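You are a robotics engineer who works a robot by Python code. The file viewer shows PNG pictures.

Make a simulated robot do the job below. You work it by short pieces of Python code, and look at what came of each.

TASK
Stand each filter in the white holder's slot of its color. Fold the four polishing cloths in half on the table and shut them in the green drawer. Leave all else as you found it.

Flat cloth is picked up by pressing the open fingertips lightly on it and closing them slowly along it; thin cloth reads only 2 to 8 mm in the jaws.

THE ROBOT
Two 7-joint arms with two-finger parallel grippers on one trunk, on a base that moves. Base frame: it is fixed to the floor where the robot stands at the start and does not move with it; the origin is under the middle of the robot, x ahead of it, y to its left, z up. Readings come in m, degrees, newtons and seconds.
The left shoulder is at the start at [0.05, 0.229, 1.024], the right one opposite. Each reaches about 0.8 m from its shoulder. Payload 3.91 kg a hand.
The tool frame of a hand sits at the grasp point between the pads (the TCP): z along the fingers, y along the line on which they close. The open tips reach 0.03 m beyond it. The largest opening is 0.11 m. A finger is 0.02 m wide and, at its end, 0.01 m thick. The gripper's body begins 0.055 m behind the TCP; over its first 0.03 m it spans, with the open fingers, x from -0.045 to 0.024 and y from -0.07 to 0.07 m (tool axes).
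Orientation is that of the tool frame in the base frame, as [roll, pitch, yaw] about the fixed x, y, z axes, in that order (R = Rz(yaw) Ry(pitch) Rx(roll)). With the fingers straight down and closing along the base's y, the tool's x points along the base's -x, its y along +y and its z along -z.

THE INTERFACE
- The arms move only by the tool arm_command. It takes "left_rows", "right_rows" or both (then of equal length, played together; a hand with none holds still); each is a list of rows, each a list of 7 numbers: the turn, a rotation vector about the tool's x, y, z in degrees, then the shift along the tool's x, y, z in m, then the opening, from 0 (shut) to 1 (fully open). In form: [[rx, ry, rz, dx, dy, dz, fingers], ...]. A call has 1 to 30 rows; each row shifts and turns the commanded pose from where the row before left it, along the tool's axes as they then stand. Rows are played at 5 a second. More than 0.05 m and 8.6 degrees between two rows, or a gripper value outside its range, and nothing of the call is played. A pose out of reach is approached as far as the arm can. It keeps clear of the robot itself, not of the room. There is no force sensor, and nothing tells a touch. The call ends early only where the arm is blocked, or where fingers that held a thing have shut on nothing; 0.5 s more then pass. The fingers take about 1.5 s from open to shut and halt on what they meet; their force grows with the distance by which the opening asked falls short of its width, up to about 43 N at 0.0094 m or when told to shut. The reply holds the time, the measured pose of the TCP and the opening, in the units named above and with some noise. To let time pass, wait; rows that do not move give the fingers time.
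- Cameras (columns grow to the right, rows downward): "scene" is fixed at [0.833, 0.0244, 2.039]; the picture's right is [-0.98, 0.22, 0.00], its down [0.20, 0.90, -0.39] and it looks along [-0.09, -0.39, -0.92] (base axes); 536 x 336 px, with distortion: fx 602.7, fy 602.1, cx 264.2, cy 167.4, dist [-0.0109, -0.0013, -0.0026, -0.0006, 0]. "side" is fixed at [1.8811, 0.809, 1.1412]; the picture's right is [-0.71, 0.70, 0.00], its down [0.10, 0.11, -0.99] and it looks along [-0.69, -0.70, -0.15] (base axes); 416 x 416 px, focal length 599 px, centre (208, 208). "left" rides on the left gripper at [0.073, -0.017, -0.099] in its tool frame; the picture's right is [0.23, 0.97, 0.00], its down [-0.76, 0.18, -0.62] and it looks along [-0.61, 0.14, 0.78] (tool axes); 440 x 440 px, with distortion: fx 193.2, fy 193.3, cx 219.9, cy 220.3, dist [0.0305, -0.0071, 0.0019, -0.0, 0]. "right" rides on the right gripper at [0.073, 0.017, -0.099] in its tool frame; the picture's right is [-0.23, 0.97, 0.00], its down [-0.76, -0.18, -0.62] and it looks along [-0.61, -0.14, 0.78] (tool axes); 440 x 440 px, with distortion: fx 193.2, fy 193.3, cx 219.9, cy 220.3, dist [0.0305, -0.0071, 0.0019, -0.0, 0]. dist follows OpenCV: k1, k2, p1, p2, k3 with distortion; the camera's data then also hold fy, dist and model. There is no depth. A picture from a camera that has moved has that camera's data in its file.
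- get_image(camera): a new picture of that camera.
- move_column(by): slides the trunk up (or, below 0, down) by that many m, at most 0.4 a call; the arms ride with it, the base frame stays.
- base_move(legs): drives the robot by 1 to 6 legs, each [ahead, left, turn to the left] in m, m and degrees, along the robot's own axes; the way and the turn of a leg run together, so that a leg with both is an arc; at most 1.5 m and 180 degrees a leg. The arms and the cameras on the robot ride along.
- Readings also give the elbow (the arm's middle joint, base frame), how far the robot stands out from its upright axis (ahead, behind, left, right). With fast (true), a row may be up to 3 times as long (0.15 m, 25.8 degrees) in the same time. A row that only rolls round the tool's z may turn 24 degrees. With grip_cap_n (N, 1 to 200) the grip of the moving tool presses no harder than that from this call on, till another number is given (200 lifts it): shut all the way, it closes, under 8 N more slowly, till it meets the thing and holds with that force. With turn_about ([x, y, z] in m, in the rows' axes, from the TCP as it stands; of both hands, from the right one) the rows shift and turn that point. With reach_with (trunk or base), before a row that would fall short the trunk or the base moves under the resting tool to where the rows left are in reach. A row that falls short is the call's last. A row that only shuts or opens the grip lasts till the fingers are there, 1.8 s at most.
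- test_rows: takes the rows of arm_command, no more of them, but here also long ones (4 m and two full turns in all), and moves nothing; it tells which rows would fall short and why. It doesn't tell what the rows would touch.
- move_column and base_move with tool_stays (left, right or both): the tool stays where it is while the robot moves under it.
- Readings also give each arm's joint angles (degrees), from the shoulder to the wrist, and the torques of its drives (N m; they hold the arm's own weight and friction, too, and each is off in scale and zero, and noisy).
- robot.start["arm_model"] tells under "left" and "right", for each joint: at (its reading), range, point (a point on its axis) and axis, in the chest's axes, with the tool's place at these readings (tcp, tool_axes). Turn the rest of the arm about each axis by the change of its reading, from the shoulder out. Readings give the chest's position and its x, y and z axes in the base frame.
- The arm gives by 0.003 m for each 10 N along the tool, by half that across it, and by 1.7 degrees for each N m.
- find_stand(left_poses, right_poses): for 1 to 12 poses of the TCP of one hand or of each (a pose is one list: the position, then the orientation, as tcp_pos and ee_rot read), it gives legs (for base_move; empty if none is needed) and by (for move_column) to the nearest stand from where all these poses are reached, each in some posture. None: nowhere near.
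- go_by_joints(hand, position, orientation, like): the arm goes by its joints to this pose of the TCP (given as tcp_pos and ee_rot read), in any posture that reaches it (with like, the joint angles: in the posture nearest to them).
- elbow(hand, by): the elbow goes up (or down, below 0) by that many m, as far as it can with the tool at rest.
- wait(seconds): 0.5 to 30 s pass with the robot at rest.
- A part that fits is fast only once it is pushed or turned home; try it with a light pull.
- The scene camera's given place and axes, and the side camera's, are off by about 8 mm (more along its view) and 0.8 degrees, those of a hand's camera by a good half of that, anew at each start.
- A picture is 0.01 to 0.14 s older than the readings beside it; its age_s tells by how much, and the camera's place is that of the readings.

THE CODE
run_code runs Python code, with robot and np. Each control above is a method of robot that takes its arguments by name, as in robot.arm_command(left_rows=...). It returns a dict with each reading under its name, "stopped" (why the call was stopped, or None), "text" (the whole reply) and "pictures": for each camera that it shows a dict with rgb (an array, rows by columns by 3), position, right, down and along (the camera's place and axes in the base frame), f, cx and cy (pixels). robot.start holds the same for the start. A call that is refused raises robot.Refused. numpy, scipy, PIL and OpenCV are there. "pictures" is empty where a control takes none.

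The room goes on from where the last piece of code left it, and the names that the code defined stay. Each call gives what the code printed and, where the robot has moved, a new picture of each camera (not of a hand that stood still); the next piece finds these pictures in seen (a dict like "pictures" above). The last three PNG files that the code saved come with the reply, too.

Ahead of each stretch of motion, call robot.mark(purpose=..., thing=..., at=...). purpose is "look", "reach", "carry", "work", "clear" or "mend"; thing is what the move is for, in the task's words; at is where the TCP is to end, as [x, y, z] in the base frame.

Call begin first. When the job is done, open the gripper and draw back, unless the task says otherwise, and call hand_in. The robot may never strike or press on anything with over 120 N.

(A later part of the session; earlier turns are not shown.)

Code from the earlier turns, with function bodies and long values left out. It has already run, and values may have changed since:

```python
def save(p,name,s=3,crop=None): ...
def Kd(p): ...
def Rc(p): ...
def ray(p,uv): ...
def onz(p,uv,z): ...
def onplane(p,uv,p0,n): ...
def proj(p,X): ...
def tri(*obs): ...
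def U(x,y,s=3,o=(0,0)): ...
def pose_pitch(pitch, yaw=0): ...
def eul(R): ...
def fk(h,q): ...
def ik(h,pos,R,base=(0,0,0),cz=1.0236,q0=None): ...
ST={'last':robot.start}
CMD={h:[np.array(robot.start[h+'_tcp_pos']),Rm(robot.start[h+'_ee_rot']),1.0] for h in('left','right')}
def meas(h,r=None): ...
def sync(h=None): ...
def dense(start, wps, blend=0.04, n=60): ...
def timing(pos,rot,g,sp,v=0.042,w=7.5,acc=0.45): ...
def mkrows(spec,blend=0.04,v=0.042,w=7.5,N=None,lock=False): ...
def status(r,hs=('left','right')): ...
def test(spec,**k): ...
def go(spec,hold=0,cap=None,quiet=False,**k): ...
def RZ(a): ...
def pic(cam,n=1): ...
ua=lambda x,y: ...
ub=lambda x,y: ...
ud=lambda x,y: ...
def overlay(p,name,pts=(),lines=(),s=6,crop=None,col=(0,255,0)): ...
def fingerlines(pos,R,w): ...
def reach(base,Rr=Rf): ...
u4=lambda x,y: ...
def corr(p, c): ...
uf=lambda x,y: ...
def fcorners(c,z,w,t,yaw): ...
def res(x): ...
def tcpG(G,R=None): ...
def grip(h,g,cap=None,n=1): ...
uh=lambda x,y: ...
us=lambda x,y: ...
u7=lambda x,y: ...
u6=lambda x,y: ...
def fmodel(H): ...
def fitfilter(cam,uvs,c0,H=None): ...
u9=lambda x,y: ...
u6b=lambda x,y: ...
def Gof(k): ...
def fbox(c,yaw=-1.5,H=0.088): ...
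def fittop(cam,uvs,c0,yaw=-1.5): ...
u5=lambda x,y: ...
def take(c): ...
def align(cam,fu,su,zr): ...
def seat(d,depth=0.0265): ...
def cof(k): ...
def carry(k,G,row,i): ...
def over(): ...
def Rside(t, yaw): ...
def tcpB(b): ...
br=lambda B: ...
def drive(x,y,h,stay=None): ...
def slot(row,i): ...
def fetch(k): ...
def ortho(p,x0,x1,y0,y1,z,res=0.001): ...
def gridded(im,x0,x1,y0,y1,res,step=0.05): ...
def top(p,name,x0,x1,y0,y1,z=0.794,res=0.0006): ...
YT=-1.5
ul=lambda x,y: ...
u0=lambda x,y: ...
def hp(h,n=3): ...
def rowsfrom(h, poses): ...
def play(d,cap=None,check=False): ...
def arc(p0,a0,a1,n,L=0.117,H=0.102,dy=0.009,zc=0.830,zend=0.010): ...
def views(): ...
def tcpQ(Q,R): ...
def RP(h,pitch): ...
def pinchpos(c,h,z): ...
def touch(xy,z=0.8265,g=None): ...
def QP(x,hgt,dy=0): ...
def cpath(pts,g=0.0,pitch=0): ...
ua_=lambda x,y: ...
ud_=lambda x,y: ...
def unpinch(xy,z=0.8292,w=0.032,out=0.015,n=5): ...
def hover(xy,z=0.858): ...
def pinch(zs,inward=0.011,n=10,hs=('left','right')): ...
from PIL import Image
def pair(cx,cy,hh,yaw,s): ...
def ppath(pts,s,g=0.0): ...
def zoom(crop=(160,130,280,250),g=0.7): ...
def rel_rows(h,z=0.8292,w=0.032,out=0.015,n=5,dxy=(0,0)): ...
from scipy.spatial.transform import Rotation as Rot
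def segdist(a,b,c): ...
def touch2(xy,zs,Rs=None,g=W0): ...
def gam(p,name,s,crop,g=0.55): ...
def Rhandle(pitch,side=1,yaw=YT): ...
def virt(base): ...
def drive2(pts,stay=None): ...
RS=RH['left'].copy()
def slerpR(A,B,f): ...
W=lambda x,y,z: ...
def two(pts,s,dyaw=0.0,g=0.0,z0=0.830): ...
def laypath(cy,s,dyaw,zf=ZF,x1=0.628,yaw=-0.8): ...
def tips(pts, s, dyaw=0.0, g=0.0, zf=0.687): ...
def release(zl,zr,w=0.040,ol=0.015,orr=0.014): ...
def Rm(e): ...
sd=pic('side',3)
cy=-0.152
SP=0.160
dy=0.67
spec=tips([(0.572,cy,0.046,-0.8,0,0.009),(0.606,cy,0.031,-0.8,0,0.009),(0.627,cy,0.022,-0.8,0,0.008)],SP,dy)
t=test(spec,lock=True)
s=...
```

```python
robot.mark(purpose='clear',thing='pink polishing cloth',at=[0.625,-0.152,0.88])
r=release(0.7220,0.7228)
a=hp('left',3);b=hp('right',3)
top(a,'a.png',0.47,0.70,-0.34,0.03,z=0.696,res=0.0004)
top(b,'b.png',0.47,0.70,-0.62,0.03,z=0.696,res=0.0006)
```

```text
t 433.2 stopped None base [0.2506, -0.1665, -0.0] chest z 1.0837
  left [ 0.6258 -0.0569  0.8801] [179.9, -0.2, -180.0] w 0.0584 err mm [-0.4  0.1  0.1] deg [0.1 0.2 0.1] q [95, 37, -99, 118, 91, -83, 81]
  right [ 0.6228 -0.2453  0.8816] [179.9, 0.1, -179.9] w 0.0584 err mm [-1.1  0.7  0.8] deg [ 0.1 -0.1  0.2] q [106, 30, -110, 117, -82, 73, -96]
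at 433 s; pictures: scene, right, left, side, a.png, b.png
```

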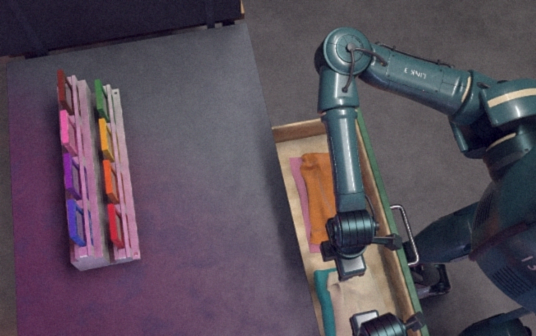

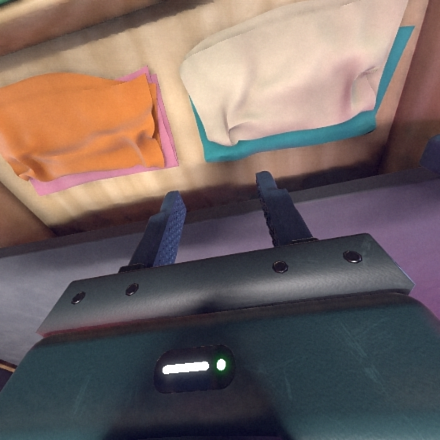

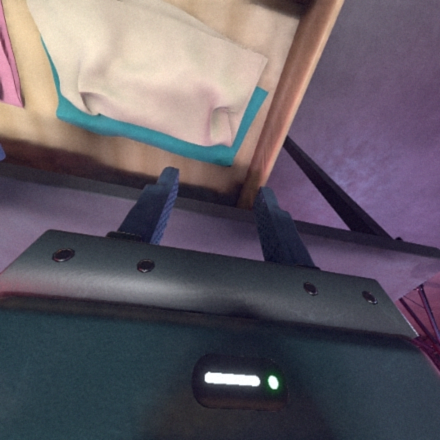

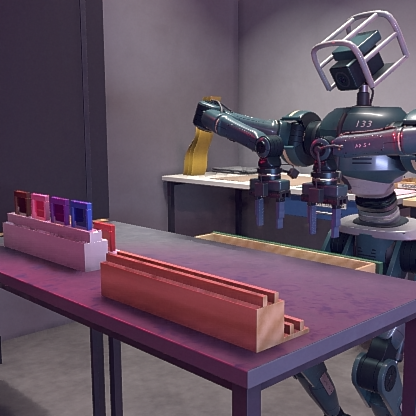

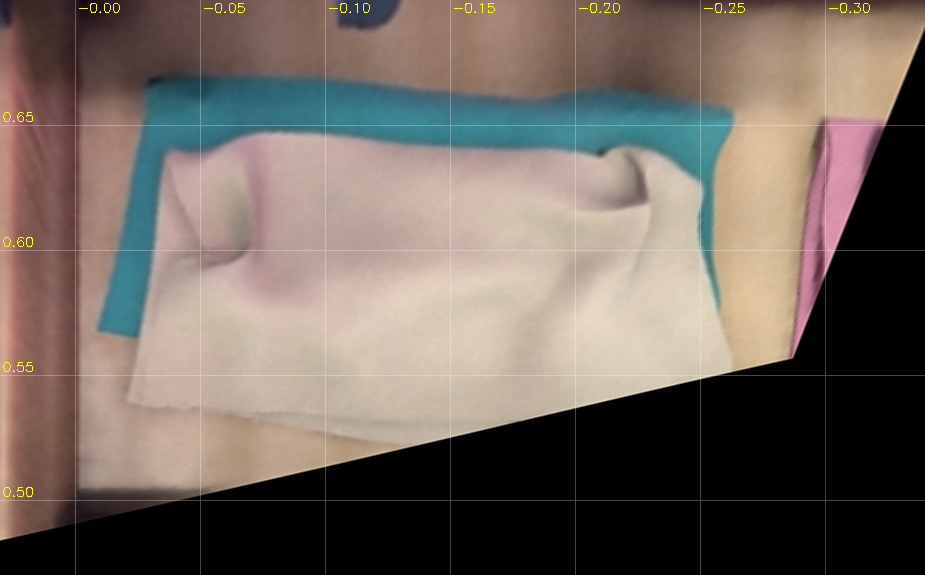

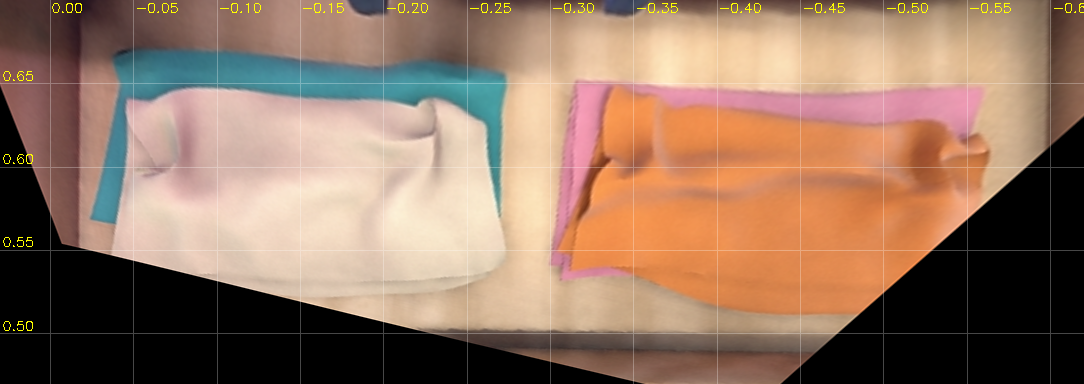

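```python
robot.mark(purpose='reach',thing='green drawer',at=[0.42,-0.299,0.761])
r=drive2([(0.065,-0.215,0)])
def pushpose(x,z=0.740,pt=45,y=-0.299):
    R=RZ(-0.7)@Rot.from_euler('y',-pt,degrees=True).as_matrix()@RZ(-YT)@RS
    return np.array([x,y,z])-0.03*R[:,2],R
spec={'right':[(*pushpose(0.425,0.79,28),0.15),(*pushpose(0.437,0.748,43),0.0),(*pushpose(0.447),0.0),(*pushpose(0.68),0.0)]}
t=test(spec);print(t['text'][:600])
a=hp('left',3);b=hp('right',3)
top(b,'b.png',0.36,0.56,-0.50,-0.10,z=0.763,res=0.0005)
```

```text
t 435.0 stopped None base [0.0677, -0.2146, 0.1] chest z 1.0834
  left [ 0.4412 -0.1061  0.8801] [179.9, -0.1, -180.0] w 0.0584 err mm [0. 0. 0.] deg [0. 0. 0.] q [95, 37, -99, 118, 91, -83, 81]
  right [ 0.4392 -0.2944  0.8808] [179.9, 0.1, -179.9] w 0.0584 err mm [0. 0. 0.] deg [0. 0. 0.] q [106, 30, -110, 117, -83, 73, -96]
14 rows: every row is in reach
every row is in reach
at 435 s; pictures: scene, right, left, side, b.png
```

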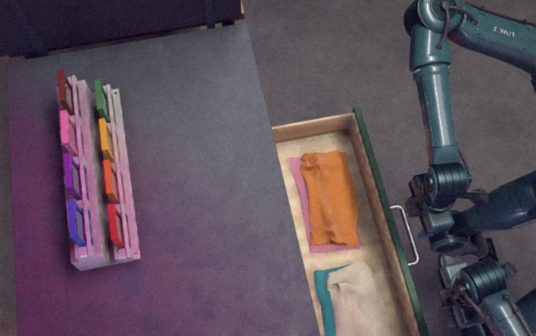

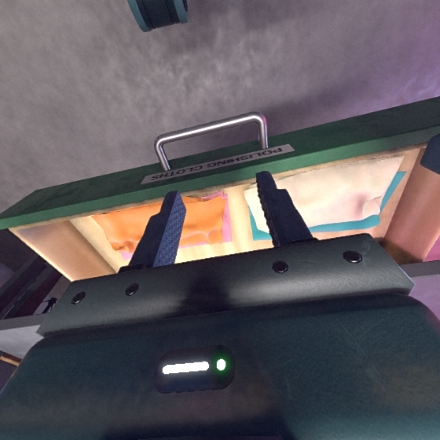

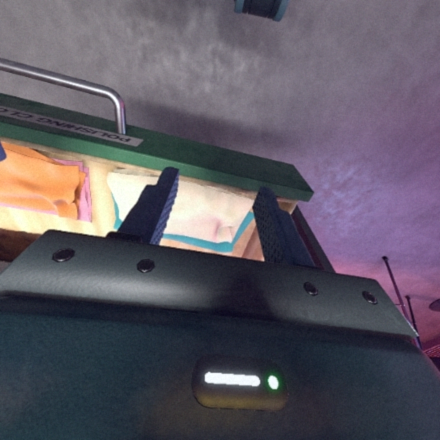

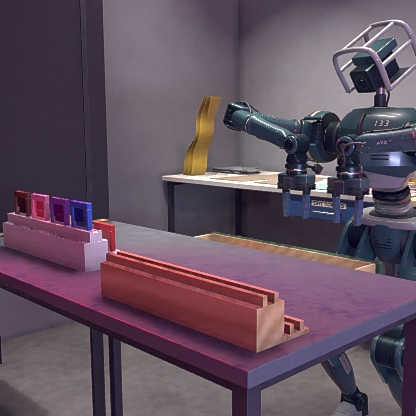

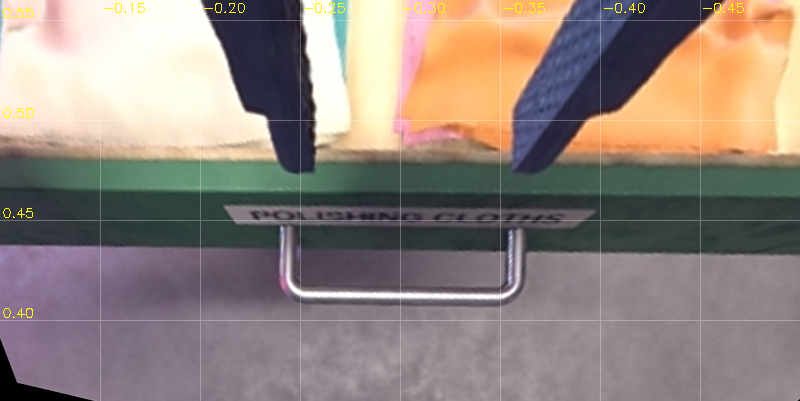

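```python
r=go({'right':[(*pushpose(0.428,0.79,28),0.2),(*pushpose(0.438,0.750,43),0.0,0.02),(*pushpose(0.452),0.0,0.008)]})
robot.mark(purpose='work',thing='green drawer',at=[0.668,-0.301,0.761])
if not r['stopped']:
    r=go({'right':[(*pushpose(0.466),0.0,0.007),(*pushpose(0.65,y=-0.301),0.0,0.016),(*pushpose(0.678,y=-0.301),0.0,0.008)]})
b=hp('right',3);s=pic('scene',3)
gam(b,'b.png',2,(0,0,440,300),0.6);gam(s,'c.png',4,(230,100,420,336),0.8)
print(CMD['right'][0])
```

```text
t 437.6 stopped None base [0.0679, -0.2136, 0.4] chest z 1.0834
  right [ 0.4307 -0.2991  0.7614] [-179.7, 44.9, 179.5] w 0.0 err mm [-0.1 -0.4  0.2] deg [-0.2  0.1 -0. ] q [89, 15, -134, 129, -158, 88, -44]
t 441.9 stopped None base [0.0679, -0.2137, 0.4] chest z 1.0809
  right [ 0.6566 -0.301   0.7613] [180.0, 44.9, 179.1] w 0.0 err mm [-0.2 -0.3  0.1] deg [ 0.   0.1 -0.2] q [92, 16, -129, 88, -144, 51, -71]
[ 0.6568 -0.3007  0.7612]
at 442 s; pictures: scene, right, side, b.png, c.png
```

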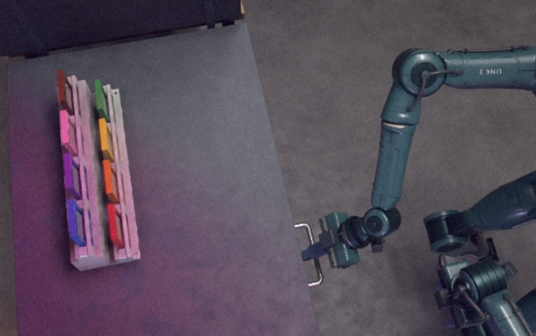

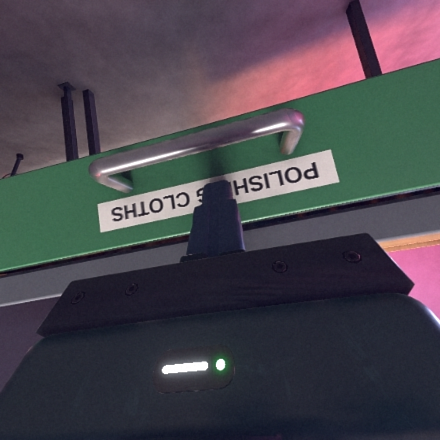

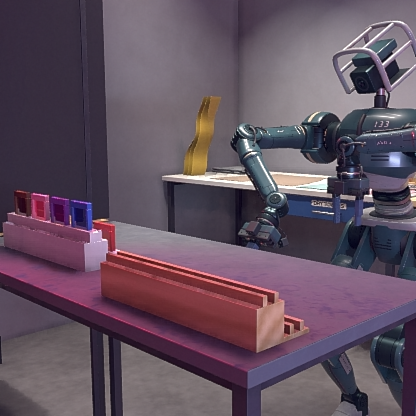

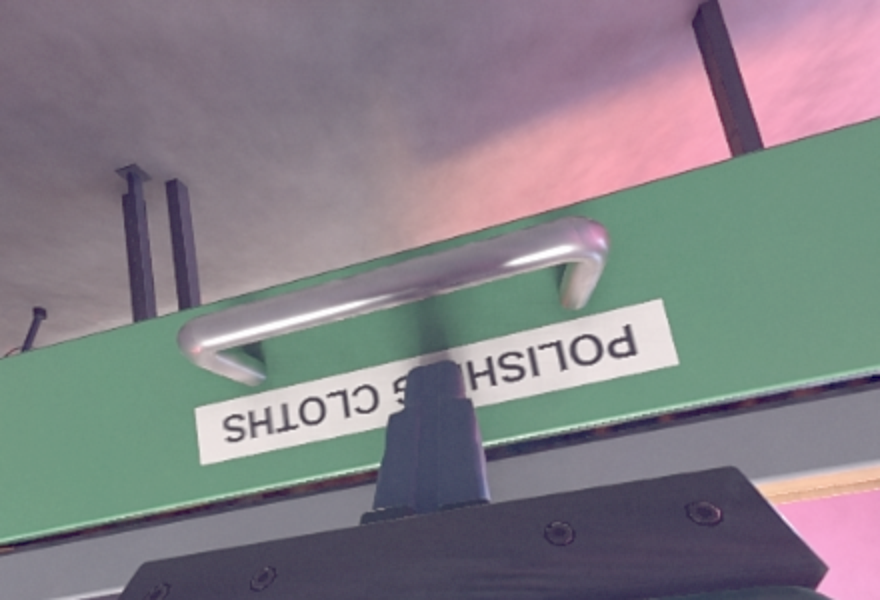

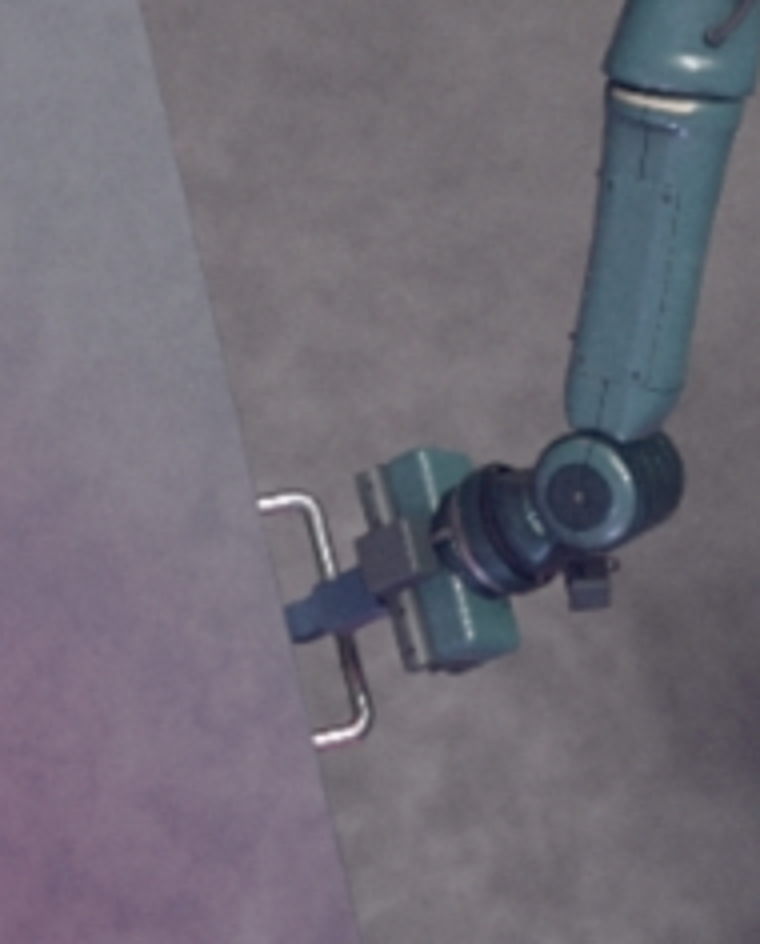

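```python
s0=robot.start['pictures']['scene'];s=pic('scene',6)
def cmp():
    A=[np.array(Image.fromarray(p['rgb']).crop((280,210,340,300)).resize((480,720),Image.BICUBIC)) for p in (s0,s)]
    Image.fromarray(np.hstack(A)).save('a.png')
    for p in (s0,s):
        g=p['rgb'].astype(float).mean(2)
        out=[]
        for y in (230,234,238,272,276,280):
            x0=int(309+(y-228)*0.22)-6;seg=g[y,x0:x0+14];w=np.clip(seg-np.median(seg)-15,0,None)
            out.append(round(x0+(w*np.arange(14)).sum()/max(w.sum(),1e-6),2))
        print(out)
cmp()
```

```text
[np.float64(305.57), np.float64(306.67), np.float64(307.77), np.float64(315.93), np.float64(317.05), np.float64(316.99)]
[np.float64(309.03), np.float64(310.0), np.float64(310.97), np.float64(312.0), np.float64(320.0), np.float64(319.91)]
at 442 s; pictures: a.png
```

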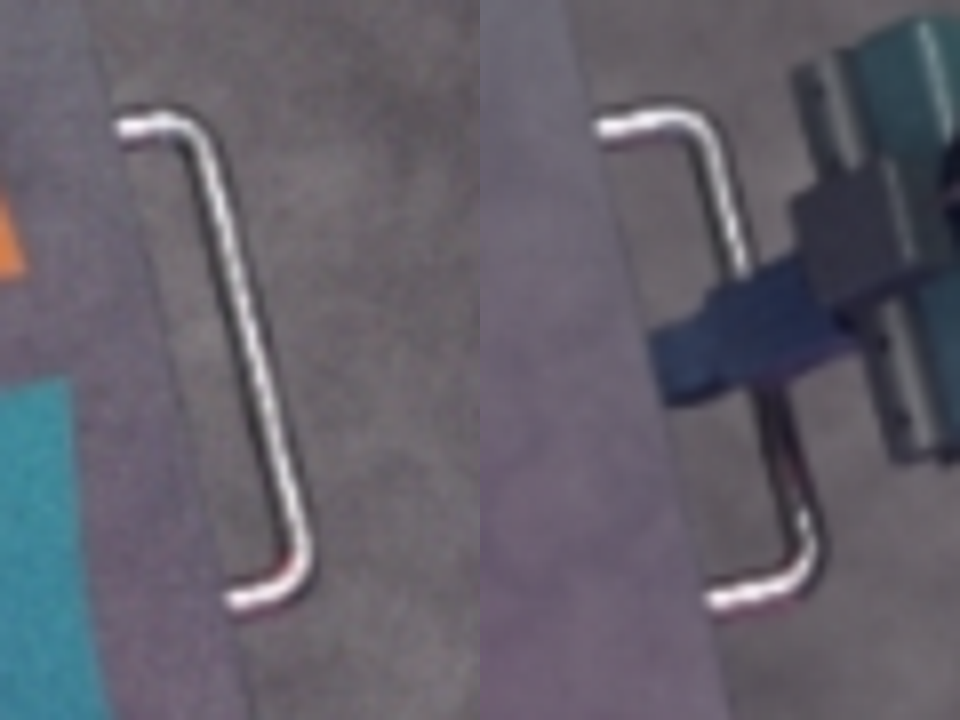

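```python
r=go({'right':[(*pushpose(0.6885,y=-0.301),0.0,0.004)]})
s=pic('scene',6);cmp()
```

```text
t 442.8 stopped None base [0.0678, -0.2137, 0.4] chest z 1.0809
  right [ 0.6645 -0.3013  0.7613] [179.9, 44.7, 179.1] w 0.0 err mm [-2.8 -0.6  0.1] deg [ 0.1  0.3 -0.1] q [92, 16, -129, 85, -142, 50, -73]
[np.float64(305.57), np.float64(306.67), np.float64(307.77), np.float64(315.93), np.float64(317.05), np.float64(316.99)]
[np.float64(305.58), np.float64(306.7), np.float64(307.77), np.float64(312.0), np.float64(317.0), np.float64(316.86)]
at 443 s; pictures: scene, right, side, a.png
```

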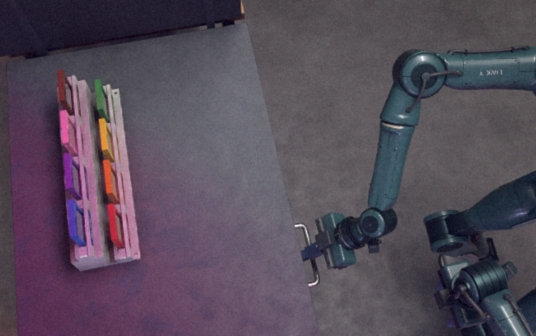

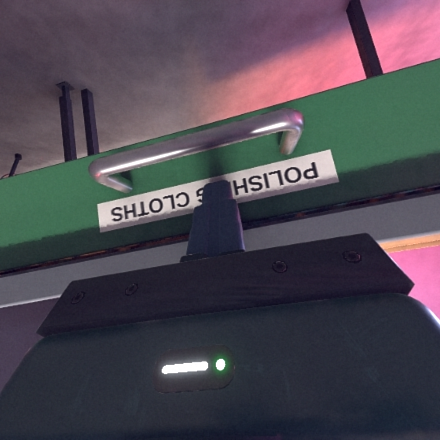

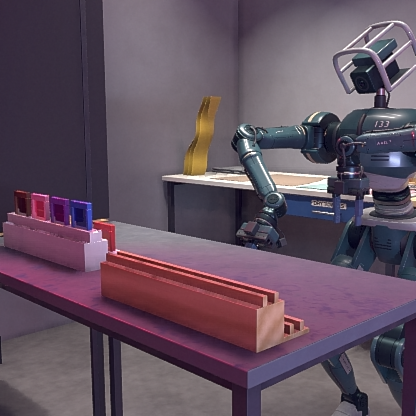

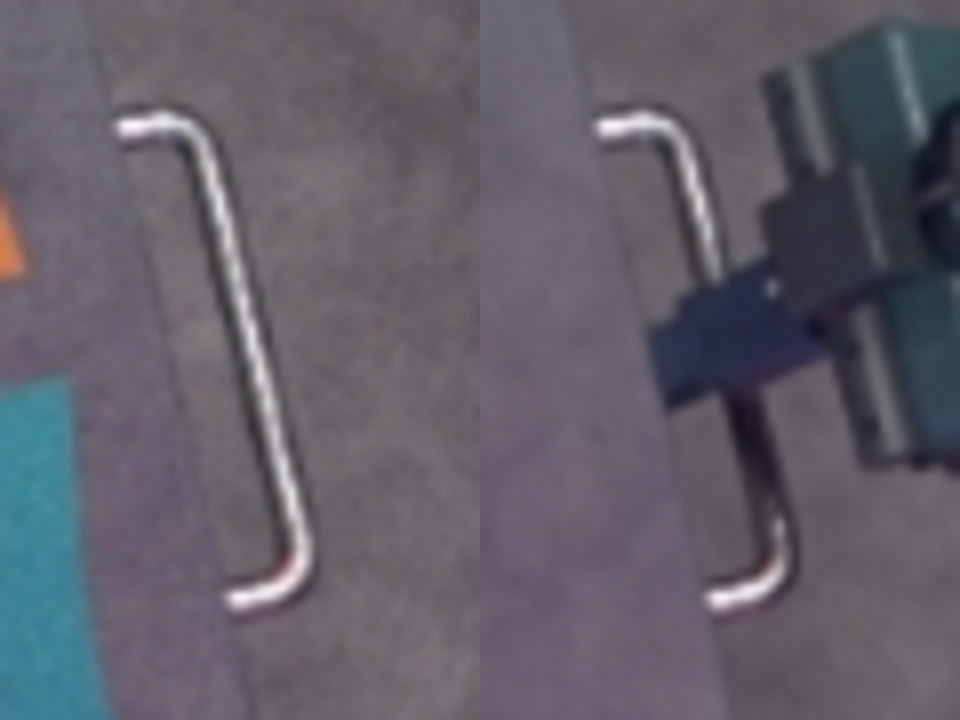

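```python
robot.mark(purpose='clear',thing='green drawer',at=[0.50,-0.32,0.87])
p1,R1=pushpose(0.655,0.765,45,y=-0.301)
Rend=pushpose(0,0,30)[1]
spec={'right':[(p1,R1,0.05,0.015),(np.array([0.56,-0.31,0.835]),pushpose(0,0,38)[1],0.55),(np.array([0.50,-0.32,0.87]),Rend,1.0)],
      'left':[(CMD['left'][0].copy(),CMD['left'][1],1.0)]}
sync('left');spec['left']=[(CMD['left'][0].copy(),CMD['left'][1],1.0)]
rows,end,N=mkrows({'right':spec['right']})
n=len(rows['right_rows']);g0=CMD['left'][2]
rows['left_rows']=[[0,0,0,0,0,0,float(g0+(1-g0)*(i+1)/n)] for i in range(n)]
t=robot.test_rows(**rows);print(t['text'][:300],n)
if 'every row is in reach' in t['text']:
    r=robot.arm_command(**rows);ST['last']=r;CMD['right']=end['right'];CMD['left'][2]=1.0;status(r)
    s=pic('scene',6);cmp();sd=pic('side',5)
    Image.fromarray(np.hstack([np.array(Image.fromarray(p['rgb']).resize((832,832),Image.BICUBIC)) for p in (robot.start['pictures']['side'],sd)])).save('b.png')
    gam(s,'c.png',5,(40,55,170,285),0.8)
```

```text
every row is in reach 12
t 445.7 stopped None base [0.0679, -0.2136, 0.4] chest z 1.0852
  left [ 0.4405 -0.1063  0.8798] [180.0, -0.3, -179.9] w 0.1099 err mm [ 0.3  0.2 -0.7] deg [-0.1  0.2  0.1] q [95, 37, -99, 118, 91, -83, 81]
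  right [ 0.5004 -0.3206  0.8702] [-180.0, 30.1, 179.5] w 0.1099 err mm [ 0.4 -0.6  0.2] deg [-0.  -0.1  0.2] q [112, 30, -124, 125, -120, 65, -75]
[np.float64(305.57), np.float64(306.67), np.float64(307.77), np.float64(315.93), np.float64(317.05), np.float64(316.99)]
[np.float64(305.56), np.float64(306.7), np.float64(307.78), np.float64(315.96), np.float64(317.01), np.float64(317.0)]
at 446 s; pictures: scene, right, left, side, a.png, b.png, c.png
```

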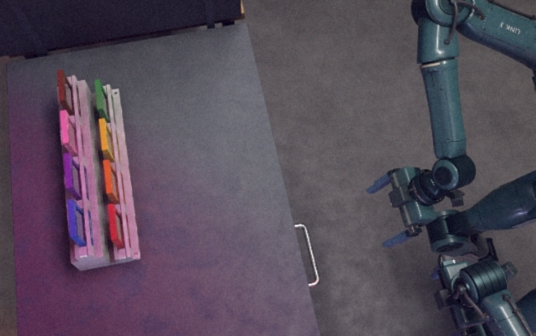

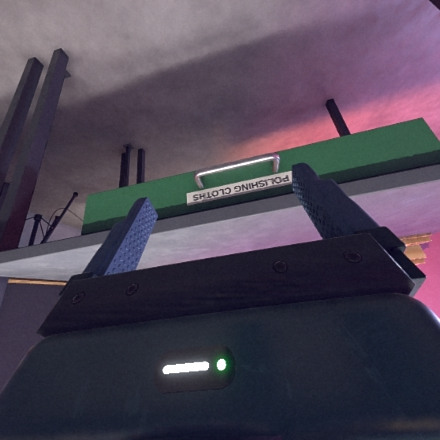

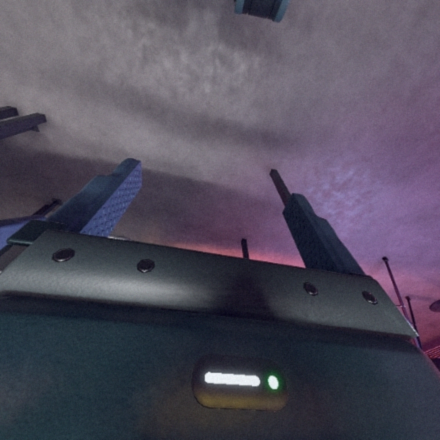

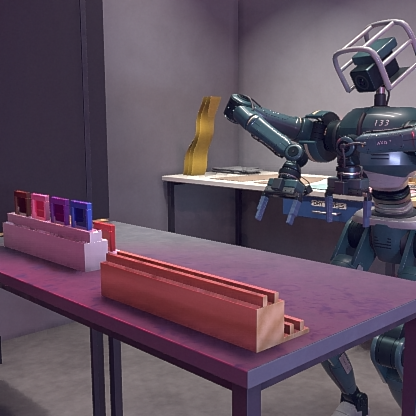

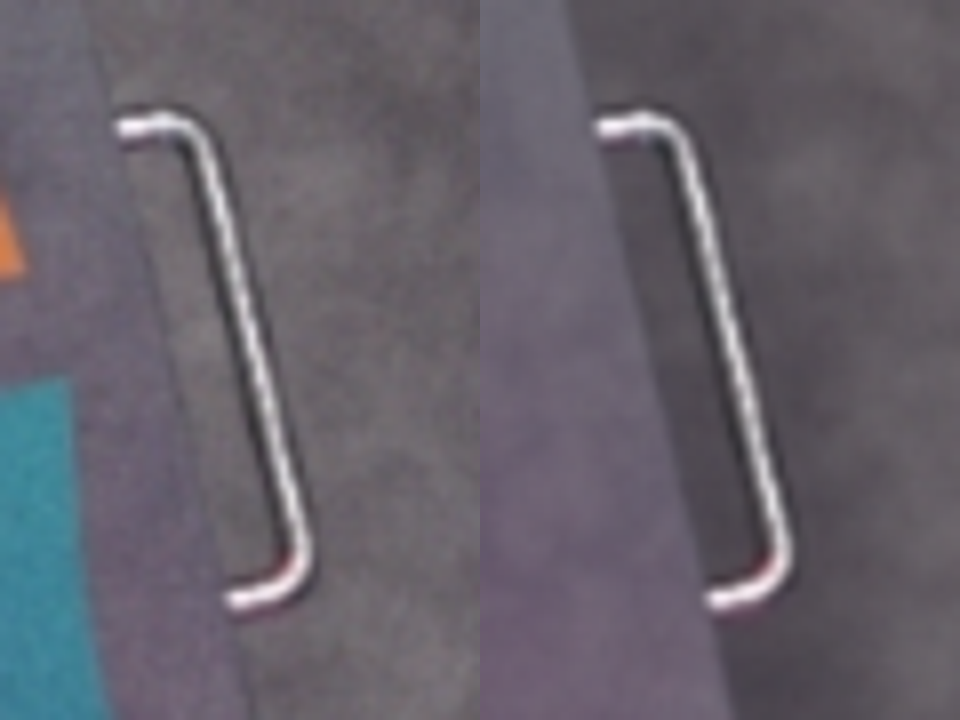

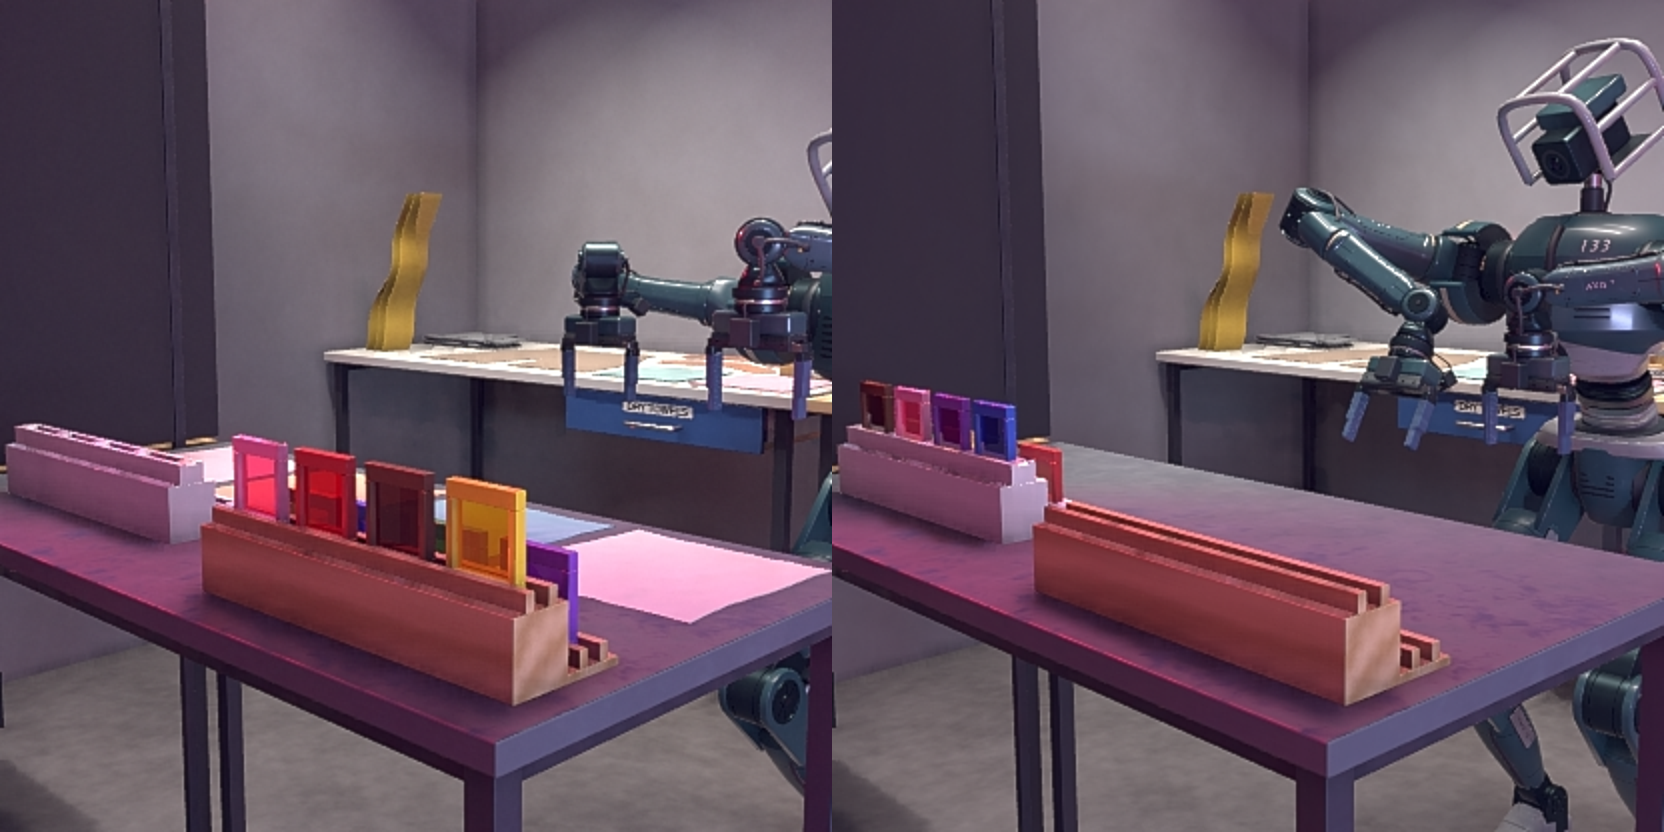

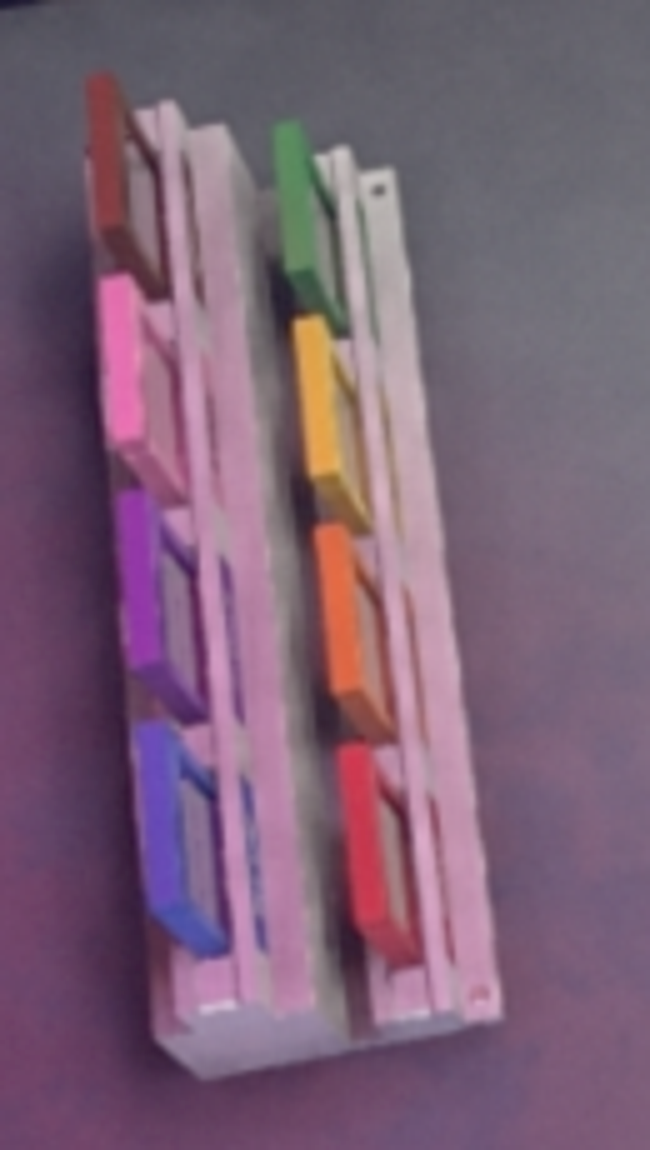

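Request:
hand_in()

```text
Handed in.
```

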